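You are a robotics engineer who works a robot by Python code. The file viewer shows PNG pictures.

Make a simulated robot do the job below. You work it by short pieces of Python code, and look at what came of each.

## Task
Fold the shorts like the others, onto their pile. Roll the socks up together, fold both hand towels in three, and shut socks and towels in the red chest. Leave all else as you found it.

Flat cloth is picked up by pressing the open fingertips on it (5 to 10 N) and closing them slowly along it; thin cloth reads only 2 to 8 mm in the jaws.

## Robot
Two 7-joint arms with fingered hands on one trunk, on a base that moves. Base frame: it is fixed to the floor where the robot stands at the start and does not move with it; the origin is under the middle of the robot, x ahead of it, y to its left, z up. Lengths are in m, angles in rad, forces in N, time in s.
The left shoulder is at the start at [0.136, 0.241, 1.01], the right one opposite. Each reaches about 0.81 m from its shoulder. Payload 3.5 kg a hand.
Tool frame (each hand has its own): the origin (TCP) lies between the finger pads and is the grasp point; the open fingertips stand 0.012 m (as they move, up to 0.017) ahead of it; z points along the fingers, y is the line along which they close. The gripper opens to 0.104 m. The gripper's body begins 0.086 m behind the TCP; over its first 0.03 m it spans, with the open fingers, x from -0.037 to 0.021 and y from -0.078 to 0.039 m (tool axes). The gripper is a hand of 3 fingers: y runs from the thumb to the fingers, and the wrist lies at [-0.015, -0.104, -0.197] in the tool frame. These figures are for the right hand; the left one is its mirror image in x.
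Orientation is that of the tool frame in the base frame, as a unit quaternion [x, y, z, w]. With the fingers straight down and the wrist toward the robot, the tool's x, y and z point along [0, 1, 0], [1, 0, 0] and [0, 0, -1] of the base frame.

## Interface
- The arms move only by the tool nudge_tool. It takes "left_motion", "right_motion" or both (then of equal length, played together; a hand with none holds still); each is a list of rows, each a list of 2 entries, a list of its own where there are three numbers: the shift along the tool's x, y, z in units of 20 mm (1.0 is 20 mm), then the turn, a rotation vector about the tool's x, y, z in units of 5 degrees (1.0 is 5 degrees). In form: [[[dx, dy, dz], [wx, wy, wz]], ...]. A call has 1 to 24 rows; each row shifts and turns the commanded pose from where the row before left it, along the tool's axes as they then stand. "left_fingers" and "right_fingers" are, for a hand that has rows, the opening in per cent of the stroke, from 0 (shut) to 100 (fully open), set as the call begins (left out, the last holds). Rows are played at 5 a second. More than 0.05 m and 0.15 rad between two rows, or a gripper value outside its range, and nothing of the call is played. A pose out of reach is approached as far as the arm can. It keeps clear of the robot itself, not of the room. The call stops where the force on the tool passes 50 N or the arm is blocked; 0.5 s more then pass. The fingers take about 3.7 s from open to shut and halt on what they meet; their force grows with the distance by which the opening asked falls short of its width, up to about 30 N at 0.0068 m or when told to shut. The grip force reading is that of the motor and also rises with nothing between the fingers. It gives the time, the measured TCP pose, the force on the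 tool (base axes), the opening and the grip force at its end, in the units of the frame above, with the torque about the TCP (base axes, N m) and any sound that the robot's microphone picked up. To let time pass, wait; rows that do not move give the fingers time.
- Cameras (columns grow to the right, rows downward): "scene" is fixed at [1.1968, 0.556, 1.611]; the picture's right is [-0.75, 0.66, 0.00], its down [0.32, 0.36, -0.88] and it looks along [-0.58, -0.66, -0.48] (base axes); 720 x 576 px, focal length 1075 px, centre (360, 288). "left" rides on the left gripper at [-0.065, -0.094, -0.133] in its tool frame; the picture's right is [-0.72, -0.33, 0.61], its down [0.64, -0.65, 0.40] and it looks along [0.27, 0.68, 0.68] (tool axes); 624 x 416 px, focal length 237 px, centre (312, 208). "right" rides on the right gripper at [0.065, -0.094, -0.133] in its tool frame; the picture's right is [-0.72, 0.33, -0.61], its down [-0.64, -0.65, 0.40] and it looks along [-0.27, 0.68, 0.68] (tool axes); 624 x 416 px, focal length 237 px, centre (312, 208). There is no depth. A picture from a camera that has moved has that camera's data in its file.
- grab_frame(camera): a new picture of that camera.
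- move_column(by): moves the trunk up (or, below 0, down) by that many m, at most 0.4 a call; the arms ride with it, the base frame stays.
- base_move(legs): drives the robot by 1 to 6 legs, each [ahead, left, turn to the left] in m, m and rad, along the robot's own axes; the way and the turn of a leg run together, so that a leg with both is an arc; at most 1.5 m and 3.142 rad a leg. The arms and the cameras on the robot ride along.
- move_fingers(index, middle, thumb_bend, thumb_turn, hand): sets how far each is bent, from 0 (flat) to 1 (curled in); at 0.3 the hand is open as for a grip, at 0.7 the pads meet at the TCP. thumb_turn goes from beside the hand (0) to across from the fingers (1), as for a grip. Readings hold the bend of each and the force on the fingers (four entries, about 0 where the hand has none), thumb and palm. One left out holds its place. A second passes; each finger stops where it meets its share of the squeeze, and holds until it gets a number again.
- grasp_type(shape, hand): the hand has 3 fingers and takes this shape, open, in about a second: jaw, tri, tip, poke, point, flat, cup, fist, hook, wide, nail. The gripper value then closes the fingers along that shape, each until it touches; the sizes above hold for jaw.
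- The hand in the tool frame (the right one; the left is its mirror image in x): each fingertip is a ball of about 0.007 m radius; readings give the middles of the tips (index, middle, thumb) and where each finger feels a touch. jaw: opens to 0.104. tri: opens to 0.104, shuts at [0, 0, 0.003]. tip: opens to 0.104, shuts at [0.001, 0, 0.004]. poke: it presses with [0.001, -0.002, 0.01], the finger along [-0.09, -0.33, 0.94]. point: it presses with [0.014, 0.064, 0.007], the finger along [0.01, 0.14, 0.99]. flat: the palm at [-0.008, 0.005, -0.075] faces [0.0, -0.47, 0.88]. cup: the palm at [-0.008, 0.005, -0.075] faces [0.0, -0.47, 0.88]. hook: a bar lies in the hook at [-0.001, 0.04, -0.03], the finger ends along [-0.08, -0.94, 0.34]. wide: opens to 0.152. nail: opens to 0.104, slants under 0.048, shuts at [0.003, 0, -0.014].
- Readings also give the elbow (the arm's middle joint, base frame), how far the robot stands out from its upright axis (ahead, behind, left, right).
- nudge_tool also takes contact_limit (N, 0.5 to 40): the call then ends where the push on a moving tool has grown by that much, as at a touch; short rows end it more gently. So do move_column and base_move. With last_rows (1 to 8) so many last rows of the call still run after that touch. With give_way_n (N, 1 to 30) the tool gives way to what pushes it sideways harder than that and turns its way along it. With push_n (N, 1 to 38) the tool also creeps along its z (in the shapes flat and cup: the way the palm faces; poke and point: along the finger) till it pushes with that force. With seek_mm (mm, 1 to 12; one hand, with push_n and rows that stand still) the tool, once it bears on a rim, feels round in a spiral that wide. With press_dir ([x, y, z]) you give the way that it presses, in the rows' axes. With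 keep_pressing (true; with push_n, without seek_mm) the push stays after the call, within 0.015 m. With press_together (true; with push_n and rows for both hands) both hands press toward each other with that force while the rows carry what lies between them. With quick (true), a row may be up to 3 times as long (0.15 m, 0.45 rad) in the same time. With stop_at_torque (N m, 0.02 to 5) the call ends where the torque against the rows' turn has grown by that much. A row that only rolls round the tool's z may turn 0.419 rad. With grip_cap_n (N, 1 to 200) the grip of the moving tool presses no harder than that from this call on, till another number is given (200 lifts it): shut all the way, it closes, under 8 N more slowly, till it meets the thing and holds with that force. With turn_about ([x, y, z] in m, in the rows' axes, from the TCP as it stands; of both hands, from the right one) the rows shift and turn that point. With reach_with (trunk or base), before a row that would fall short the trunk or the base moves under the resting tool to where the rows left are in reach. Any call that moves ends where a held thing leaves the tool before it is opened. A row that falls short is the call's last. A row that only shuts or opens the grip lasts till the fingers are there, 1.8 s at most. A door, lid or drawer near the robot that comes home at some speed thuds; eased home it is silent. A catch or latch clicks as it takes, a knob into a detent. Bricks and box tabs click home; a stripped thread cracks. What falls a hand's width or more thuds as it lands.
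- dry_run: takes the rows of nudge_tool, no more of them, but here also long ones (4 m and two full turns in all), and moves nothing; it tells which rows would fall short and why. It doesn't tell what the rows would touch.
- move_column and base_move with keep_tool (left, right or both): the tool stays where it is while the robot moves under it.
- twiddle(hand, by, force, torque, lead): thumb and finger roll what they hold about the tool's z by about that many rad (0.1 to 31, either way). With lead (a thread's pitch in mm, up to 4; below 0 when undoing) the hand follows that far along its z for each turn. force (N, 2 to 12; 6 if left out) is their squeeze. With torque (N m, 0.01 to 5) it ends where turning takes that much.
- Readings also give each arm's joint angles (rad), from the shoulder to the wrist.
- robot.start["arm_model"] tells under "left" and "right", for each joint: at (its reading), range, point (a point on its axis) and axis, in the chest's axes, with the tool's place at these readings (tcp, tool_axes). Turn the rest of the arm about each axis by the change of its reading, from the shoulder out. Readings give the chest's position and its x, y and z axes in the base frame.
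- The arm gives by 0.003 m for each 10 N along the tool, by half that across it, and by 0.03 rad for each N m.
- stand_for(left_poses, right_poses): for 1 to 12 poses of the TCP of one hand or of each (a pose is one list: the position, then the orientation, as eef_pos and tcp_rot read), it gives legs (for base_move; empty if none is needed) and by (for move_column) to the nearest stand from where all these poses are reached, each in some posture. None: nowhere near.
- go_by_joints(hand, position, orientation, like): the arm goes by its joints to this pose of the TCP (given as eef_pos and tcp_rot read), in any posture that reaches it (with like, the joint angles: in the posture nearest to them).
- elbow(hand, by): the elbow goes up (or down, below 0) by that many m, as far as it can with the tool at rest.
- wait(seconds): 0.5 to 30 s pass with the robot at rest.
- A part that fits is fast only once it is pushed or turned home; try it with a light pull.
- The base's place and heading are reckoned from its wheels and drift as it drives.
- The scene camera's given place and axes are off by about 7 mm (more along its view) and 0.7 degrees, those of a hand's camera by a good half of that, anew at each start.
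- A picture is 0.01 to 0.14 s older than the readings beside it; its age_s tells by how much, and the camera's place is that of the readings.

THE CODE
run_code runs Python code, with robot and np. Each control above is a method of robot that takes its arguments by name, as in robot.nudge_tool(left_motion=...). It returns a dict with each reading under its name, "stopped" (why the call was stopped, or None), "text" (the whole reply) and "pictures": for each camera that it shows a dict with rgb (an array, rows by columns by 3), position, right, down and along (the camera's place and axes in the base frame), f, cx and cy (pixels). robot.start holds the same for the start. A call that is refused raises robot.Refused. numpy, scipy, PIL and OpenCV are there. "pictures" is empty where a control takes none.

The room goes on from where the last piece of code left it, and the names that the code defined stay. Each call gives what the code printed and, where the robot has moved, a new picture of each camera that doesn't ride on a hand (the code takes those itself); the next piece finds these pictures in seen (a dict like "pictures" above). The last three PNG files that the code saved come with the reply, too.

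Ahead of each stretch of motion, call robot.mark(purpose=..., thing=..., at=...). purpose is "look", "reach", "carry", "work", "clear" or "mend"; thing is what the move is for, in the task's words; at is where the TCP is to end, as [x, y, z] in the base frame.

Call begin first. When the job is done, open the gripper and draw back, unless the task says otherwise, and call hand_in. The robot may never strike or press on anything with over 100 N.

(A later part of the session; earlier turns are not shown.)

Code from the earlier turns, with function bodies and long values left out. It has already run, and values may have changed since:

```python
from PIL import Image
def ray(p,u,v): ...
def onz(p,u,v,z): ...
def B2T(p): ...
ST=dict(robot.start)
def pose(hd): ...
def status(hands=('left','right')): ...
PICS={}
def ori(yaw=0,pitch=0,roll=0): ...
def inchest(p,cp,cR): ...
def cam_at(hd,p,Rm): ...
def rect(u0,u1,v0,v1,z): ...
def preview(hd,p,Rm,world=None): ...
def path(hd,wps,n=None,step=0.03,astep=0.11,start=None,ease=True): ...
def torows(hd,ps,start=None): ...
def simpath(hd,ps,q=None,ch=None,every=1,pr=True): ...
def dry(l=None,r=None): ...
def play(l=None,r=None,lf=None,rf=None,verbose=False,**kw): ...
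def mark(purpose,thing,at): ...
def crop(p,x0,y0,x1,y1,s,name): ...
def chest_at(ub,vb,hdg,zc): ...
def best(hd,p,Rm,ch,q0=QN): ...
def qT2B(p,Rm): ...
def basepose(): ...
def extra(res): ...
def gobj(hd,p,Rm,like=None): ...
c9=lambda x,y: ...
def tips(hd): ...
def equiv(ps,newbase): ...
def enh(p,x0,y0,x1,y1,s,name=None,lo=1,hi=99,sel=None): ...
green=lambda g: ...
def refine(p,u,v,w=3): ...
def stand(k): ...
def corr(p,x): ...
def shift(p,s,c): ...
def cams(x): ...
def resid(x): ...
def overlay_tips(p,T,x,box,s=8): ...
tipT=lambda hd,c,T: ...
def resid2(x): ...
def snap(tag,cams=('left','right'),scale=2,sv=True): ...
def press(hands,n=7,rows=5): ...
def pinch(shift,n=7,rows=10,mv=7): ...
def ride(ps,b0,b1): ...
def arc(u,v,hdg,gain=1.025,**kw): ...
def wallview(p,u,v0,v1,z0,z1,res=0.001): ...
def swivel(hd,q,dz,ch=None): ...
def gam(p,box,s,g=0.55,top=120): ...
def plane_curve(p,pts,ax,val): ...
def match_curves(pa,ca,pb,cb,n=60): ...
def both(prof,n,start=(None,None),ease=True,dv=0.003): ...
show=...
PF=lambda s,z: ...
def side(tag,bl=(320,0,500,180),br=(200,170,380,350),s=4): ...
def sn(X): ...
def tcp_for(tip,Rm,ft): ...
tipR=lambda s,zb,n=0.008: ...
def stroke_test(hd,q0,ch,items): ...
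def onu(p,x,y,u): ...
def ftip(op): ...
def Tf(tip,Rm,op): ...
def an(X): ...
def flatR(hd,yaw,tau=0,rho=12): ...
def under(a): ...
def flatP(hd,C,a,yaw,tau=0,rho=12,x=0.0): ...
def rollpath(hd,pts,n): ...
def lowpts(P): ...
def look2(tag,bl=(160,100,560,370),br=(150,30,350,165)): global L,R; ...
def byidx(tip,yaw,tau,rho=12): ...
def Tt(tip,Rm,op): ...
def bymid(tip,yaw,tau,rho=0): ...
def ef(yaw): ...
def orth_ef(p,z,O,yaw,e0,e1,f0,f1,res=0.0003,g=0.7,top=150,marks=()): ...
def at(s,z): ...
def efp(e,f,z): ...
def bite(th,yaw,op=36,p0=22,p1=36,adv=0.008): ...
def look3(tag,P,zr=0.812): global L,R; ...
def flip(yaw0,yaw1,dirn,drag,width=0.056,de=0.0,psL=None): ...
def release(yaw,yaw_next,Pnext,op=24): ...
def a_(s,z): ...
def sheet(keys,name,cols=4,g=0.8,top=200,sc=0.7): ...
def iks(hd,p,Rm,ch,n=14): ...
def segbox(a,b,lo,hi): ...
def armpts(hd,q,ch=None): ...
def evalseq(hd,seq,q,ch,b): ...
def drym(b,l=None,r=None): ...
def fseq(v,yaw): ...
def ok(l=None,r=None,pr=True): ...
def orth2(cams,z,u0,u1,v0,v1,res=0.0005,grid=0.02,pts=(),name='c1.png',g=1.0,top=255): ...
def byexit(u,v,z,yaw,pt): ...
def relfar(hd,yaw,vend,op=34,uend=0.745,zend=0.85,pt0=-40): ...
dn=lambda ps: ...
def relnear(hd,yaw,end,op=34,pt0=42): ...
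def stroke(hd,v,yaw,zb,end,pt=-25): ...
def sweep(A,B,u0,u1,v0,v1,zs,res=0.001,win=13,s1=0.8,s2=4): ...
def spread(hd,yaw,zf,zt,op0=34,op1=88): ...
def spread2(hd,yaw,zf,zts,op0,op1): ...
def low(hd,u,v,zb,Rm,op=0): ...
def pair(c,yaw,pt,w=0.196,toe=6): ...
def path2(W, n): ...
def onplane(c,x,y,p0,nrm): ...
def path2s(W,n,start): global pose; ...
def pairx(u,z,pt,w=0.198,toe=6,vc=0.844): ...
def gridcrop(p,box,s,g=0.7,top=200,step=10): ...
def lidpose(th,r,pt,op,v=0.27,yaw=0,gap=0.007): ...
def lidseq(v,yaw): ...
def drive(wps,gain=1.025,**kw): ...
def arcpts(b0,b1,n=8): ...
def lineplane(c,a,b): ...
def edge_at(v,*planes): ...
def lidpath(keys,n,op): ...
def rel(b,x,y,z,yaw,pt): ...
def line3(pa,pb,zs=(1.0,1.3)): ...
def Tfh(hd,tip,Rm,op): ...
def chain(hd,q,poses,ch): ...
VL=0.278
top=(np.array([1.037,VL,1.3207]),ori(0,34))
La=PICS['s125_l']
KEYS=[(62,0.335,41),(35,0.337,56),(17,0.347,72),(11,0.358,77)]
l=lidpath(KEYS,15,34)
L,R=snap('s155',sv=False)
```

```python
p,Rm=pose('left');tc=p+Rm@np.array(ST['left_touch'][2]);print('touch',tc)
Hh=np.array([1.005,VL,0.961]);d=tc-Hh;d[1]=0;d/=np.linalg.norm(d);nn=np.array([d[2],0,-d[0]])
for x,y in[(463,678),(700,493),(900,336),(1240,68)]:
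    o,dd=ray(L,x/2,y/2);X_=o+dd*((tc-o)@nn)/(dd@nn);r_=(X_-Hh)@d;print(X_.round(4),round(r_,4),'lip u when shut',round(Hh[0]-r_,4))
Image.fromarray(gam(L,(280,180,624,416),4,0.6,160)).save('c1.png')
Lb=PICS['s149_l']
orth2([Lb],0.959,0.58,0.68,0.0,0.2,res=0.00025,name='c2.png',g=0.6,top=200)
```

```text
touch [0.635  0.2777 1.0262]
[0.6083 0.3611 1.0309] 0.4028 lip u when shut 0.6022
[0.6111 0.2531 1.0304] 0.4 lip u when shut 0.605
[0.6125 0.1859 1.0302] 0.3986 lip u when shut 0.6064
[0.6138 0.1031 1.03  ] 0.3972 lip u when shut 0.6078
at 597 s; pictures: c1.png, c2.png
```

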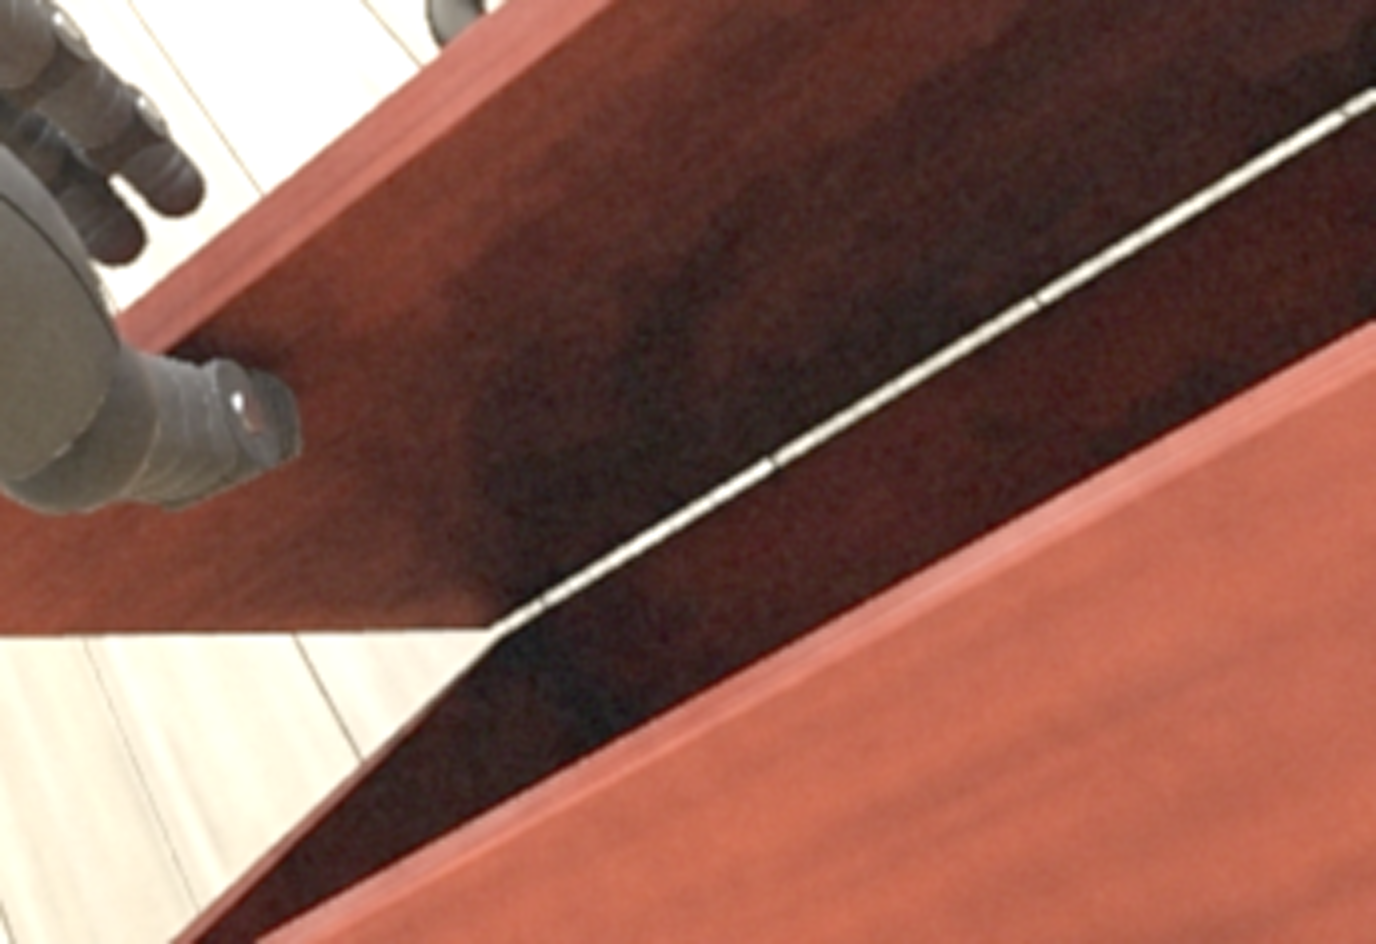

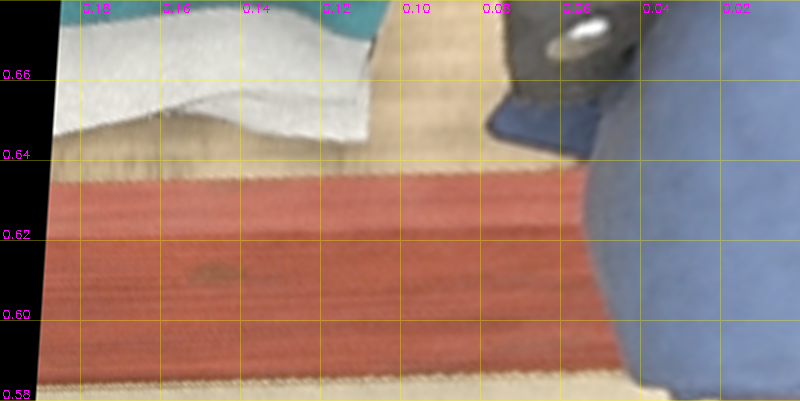

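```python
tt=np.array(ST['left_fingertips'][2])
def TP(u,z,pt):
    Rm=ori(0,pt);return (np.array([u,VL,z])-Rm@tt,Rm)
l=path('left',[TP(0.6195,0.999,79),TP(0.6105,0.981,80),TP(0.6085,0.972,80)],n=7)
mark('work','red chest lid',TP(0.608,0.947,80)[0]);play(l);status(['left']);print(ST['left_finger forces'],ST['left_touch'],tips('left')[2])
if ST['left_finger forces'][4]>2:
    l=[TP(0.608,z,80) for z in (0.9685,0.965,0.9615,0.9585,0.956,0.954,0.952,0.950,0.948)]
    play(l,contact_limit=12);status(['left']);print(ST['left_finger forces'],ST['left_touch'],tips('left')[2])
L,R=snap('s156',sv=False);show(L,R,'c1.png',0.7,200)
```

```text
>> left joints allow a turn about the tool's z of: [3.316, -1.571]
t 598.5 stopped None
left p [0.6095 0.2781 0.9987] y [0.17 0.   0.99] z [ 0.99  0.   -0.17] F [-4.5  2.8 -4.1] gap 0.0354 gf 0.1 elb [0.39 0.53 1.07] q [-0.09  0.67 -0.89  1.75 -1.7  -1.76  1.96]
base [0.1197 0.2215] -0.659 chest [0.1334 0.2118 1.3214] out [0.49, 0.24, 0.49, 0.5] travel [-0.415, 0.339]
[0.0, 0.0, 0.0, 0.0, 3.9, 0.0] [None, None, [0.0, -0.0195, 0.0018]] [0.6077 0.2784 0.9728]
>> left joints allow a turn about the tool's z of: [3.491, -1.396]
t 600.8 stopped None
left p [0.6079 0.2771 0.9743] y [ 0.18 -0.    0.98] z [ 0.98  0.   -0.18] F [-4.9  2.9 -0.8] gap 0.0343 gf 0.2 elb [0.37 0.53 1.06] q [-0.12  0.6  -0.84  1.65 -1.74 -1.72  2.03]
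base [0.1197 0.2215] -0.659 chest [0.133  0.2117 1.3206] out [0.49, 0.24, 0.47, 0.5] travel [-0.415, 0.339]
[0.0, 0.1, 0.0, 0.0, 0.0, 0.0] [None, None, [0.0, -0.0195, 0.0018]] [0.6066 0.2766 0.9507]
at 601 s; pictures: scene, c1.png
```

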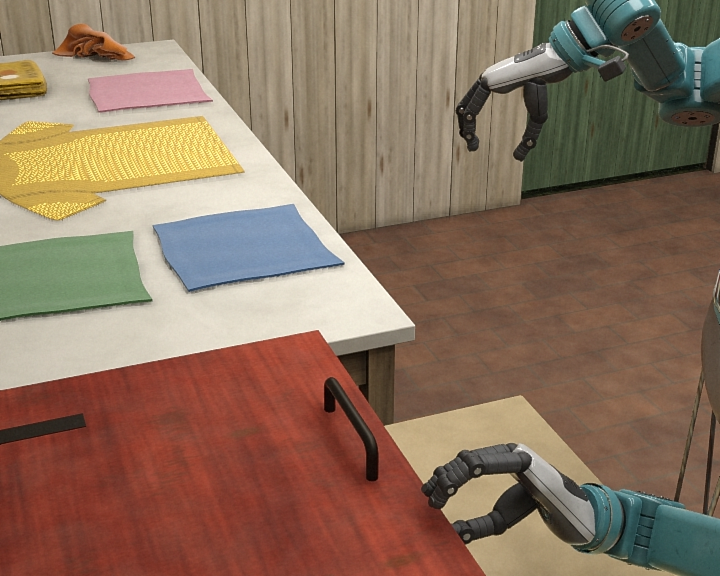

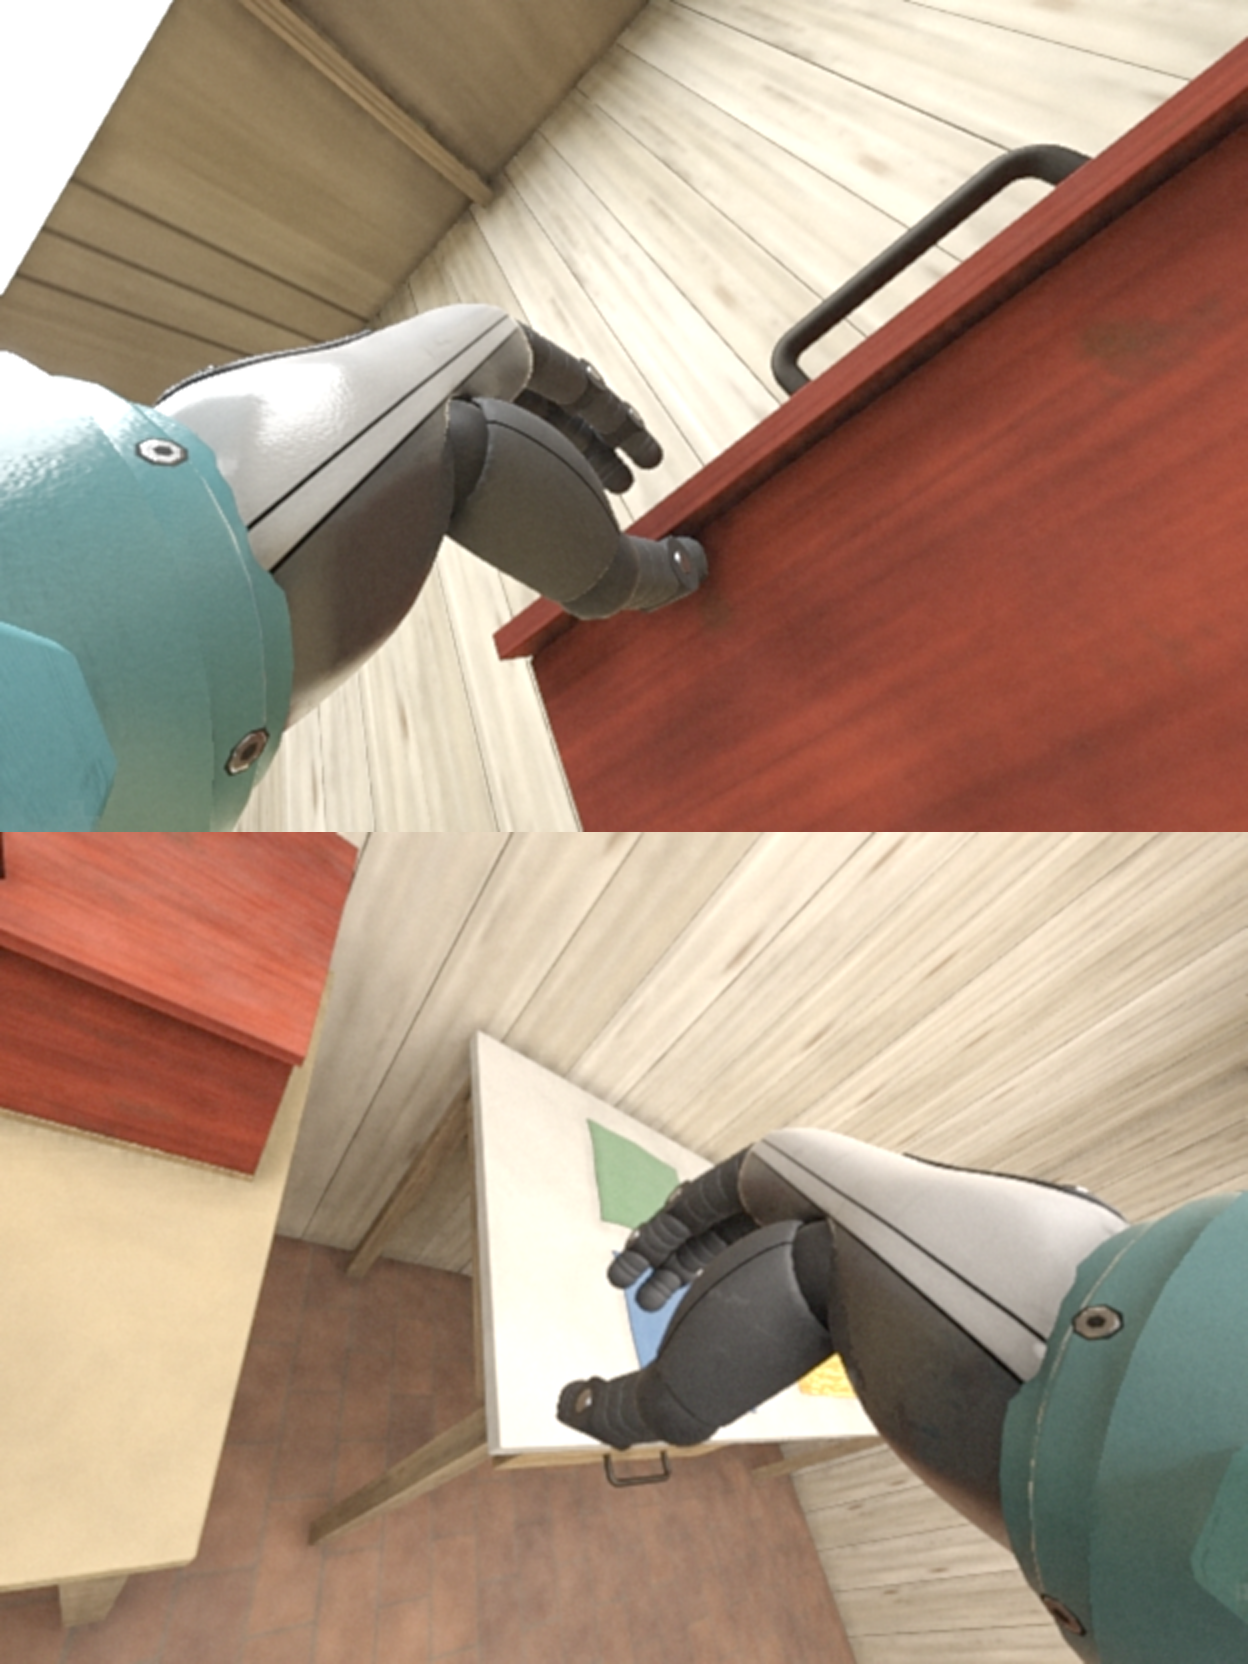

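```python
p0,R0_=pose('left');b0=basepose()
l=path('left',[(p0+[-0.035,0,-0.002],R0_),(np.array([0.535,0.24,1.02]),ori(-8,62)),(np.array([0.515,0.16,1.10]),ori(-24,35))],n=13)
print(simpath('left',l,pr=False))
r=[pose('right')]*len(l)
mark('clear','red chest lid',l[-1][0]);play(l,r,lf=100,rf=100);status()
L,R=snap('s157',sv=False);show(L,R,'c1.png',0.7,200)
S,=snap('s157',('scene',),sv=False)
try:
    s0=robot.start['pictures']['scene']['rgb'];Image.fromarray(np.hstack([s0,S['rgb']])).save('c2.png')
except Exception as e: print(e)
```

```text
(array([ 0.1055,  0.4093, -0.9613,  2.4833, -1.0398, -1.6751,  0.9546]), np.float64(0.04573173526046299), np.float64(1.034660986867069))
>> left hand out of reach, approached as far as the arm can: row 9 (row 9: the arm would meet the robot's body; short by 0.007 m and 0.035 rad) | left joints allow a turn about the tool's z of: [0.175, 0.0] | right joints allow a turn about the tool's z of: [0.349, -4.189]
t 603.1 stopped None
left p [0.5222 0.2098 1.0533] y [ 0.61 -0.18  0.77] z [ 0.75 -0.19 -0.63] F [-4.5  1.3 -0.4] gap 0.103 gf 0.0 elb [0.34 0.56 1.07] q [-0.3   0.63 -0.83  2.46 -1.38 -1.42  1.35]
right p [ 0.3455 -0.1801  1.1284] y [ 0.85 -0.5   0.17] z [ 0.15 -0.08 -0.99] F [-0.5  0.7 -0.4] gap 0.0983 gf 0.1 elb [ 0.02 -0.24  1.15] q [ 0.74  0.73 -0.62  2.43  0.56 -1.73  0.87]
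base [0.1197 0.2215] -0.659 chest [0.133  0.2118 1.3205] out [0.5, 0.24, 0.48, 0.5] travel [-0.415, 0.339]
at 603 s; pictures: scene, c1.png, c2.png
```

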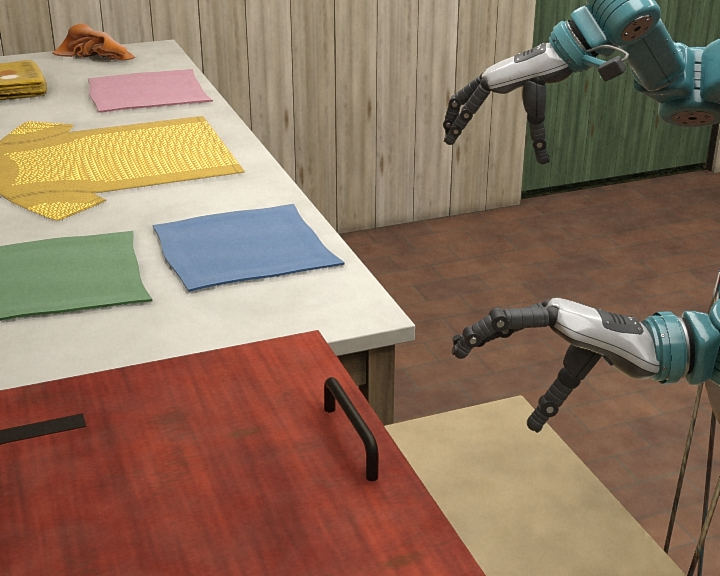

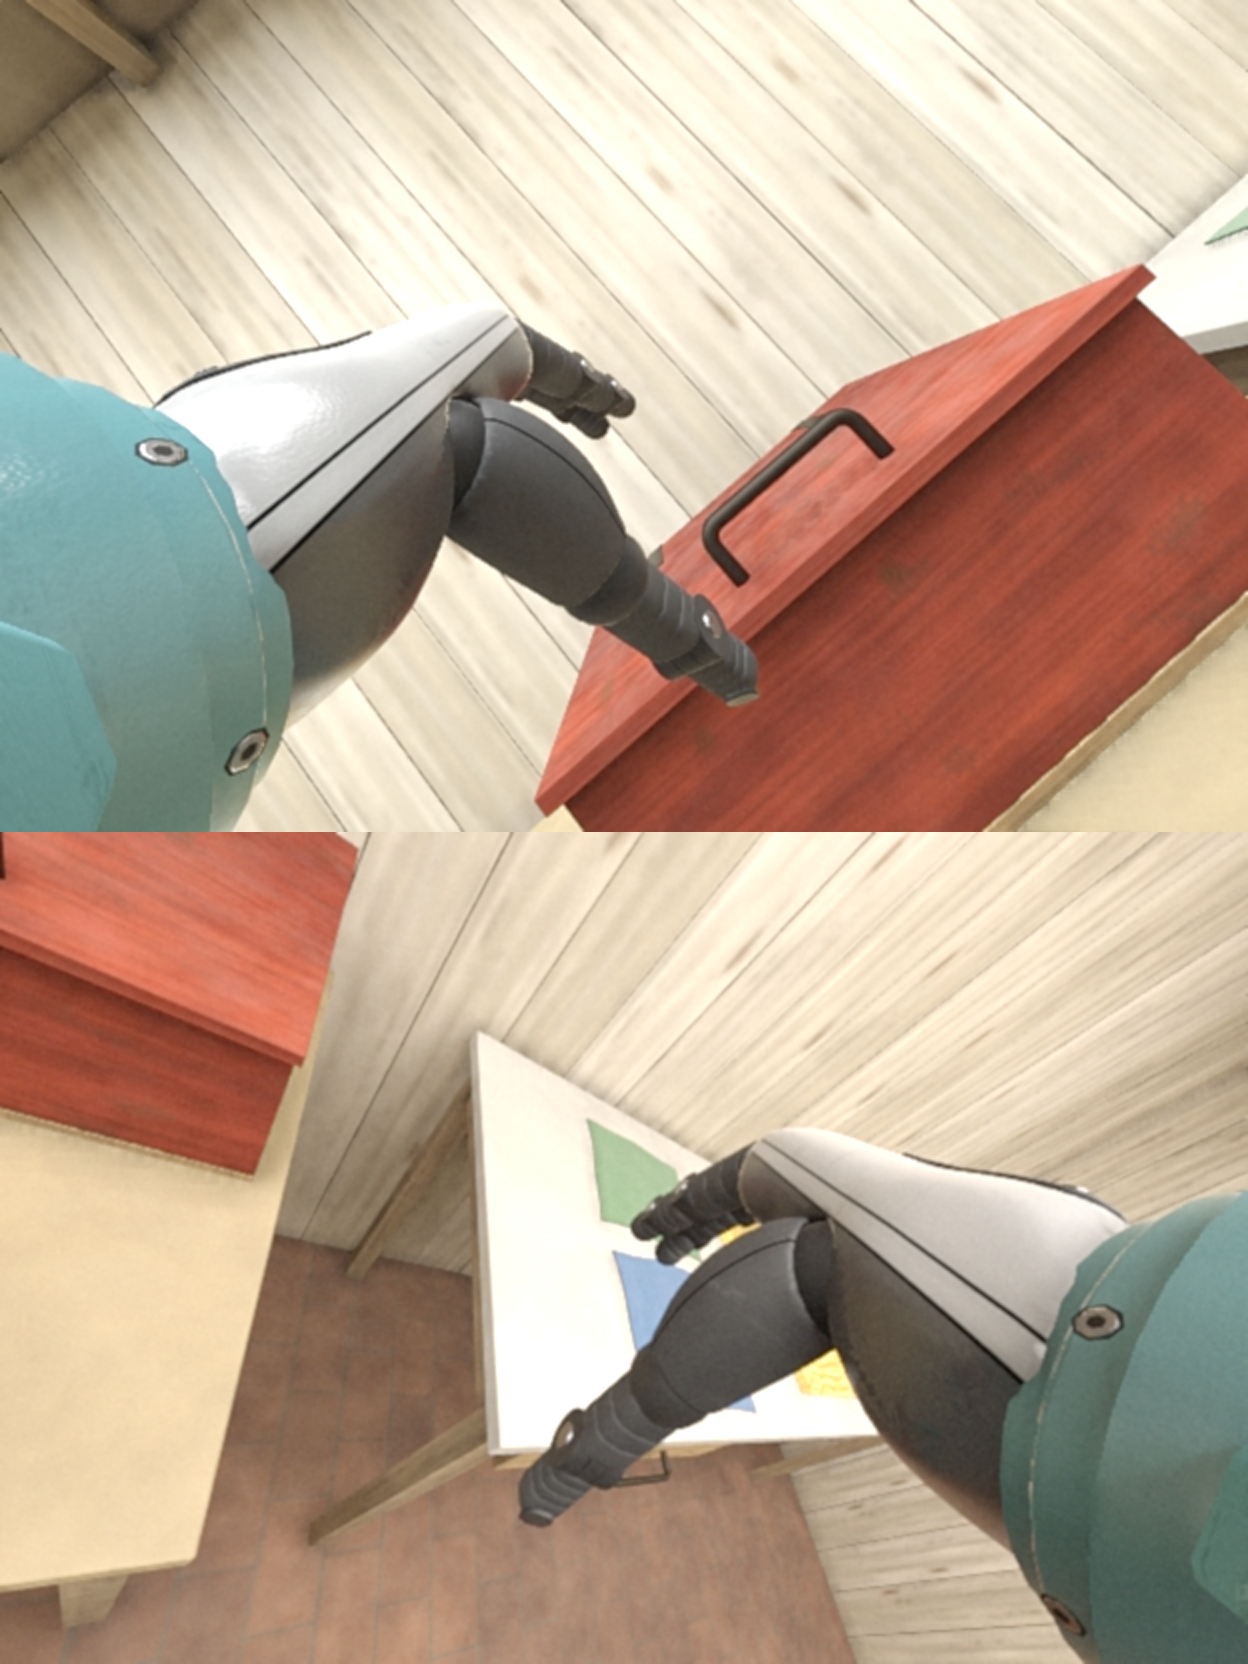

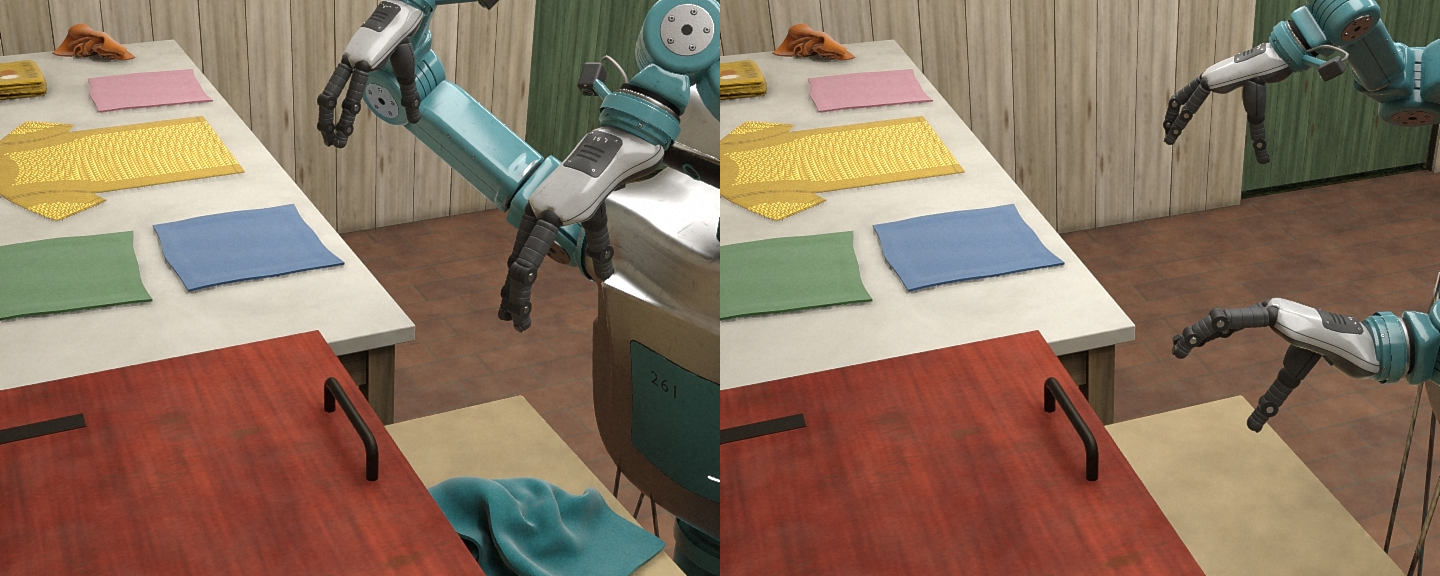

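```python
best=[]
for k,p in PICS.items():
    d=np.array([0.85,1.52,0.84])-p['position'];z=d@p['along']
    if z>0:
        x=p['cx']+p['f']*(d@p['right'])/z;y=p['cy']+p['f']*(d@p['down'])/z
        if 20<x<604 and 20<y<396 and k[-1] in 'lr': best.append((k,round(x),round(y),round(z,2)))
print(best[-12:]);print(tips('left'),tips('right'))
Image.fromarray(gam(PICS['s138_l'],(150,270,300,416),6,0.7,200)).save('c1.png')
```

```text
[('s114_l', 107, 380, np.float64(0.48)), ('s115_l', 177, 336, np.float64(0.64)), ('s116_l', 137, 315, np.float64(0.61)), ('s127_l', 101, 307, np.float64(0.79)), ('s128_l', 63, 289, np.float64(0.74)), ('s129_l', 126, 305, np.float64(0.84)), ('s134_l', 172, 329, np.float64(0.63)), ('s135_l', 172, 329, np.float64(0.63)), ('s136_l', 109, 298, np.float64(0.6)), ('s137_l', 117, 309, np.float64(0.6)), ('s138_l', 220, 340, np.float64(0.68)), ('s148_l', 240, 378, np.float64(0.48))]
[[0.5574 0.1934 1.0958]
 [0.5638 0.209  1.0964]
 [0.4877 0.2192 1.0067]] [[ 0.4    -0.2043  1.1356]
 [ 0.3904 -0.2192  1.1338]
 [ 0.2962 -0.1507  1.1174]]
at 603 s; pictures: c1.png
```

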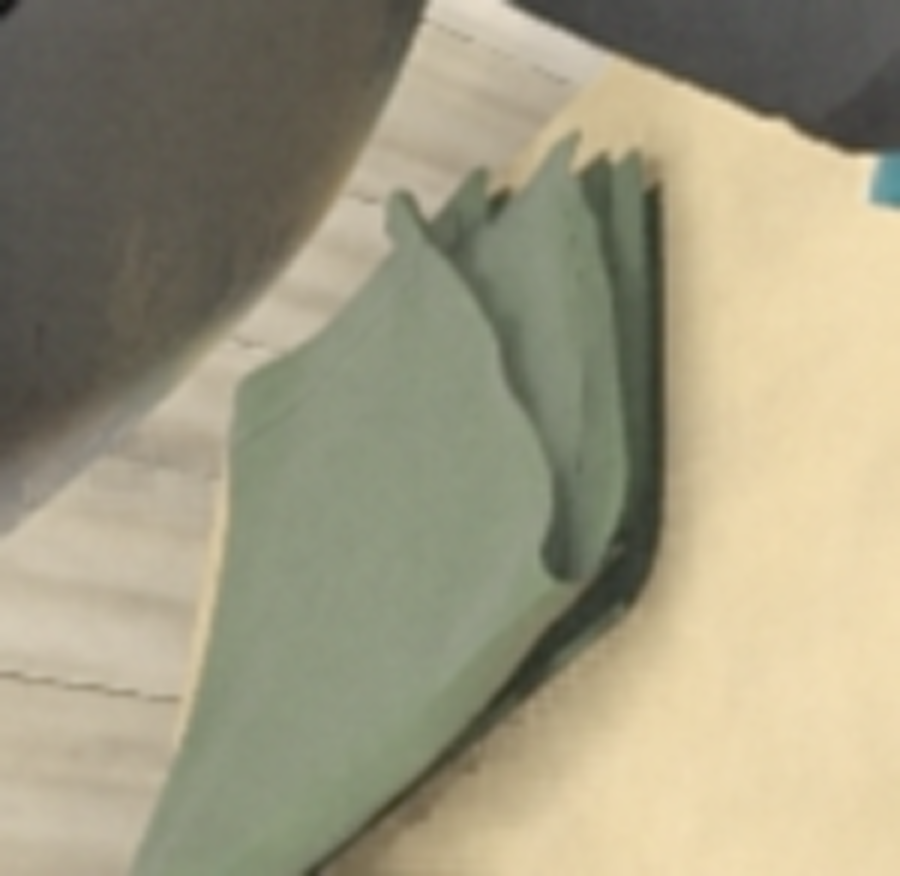

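Request:
hand_in()

```text
Handed in.
```

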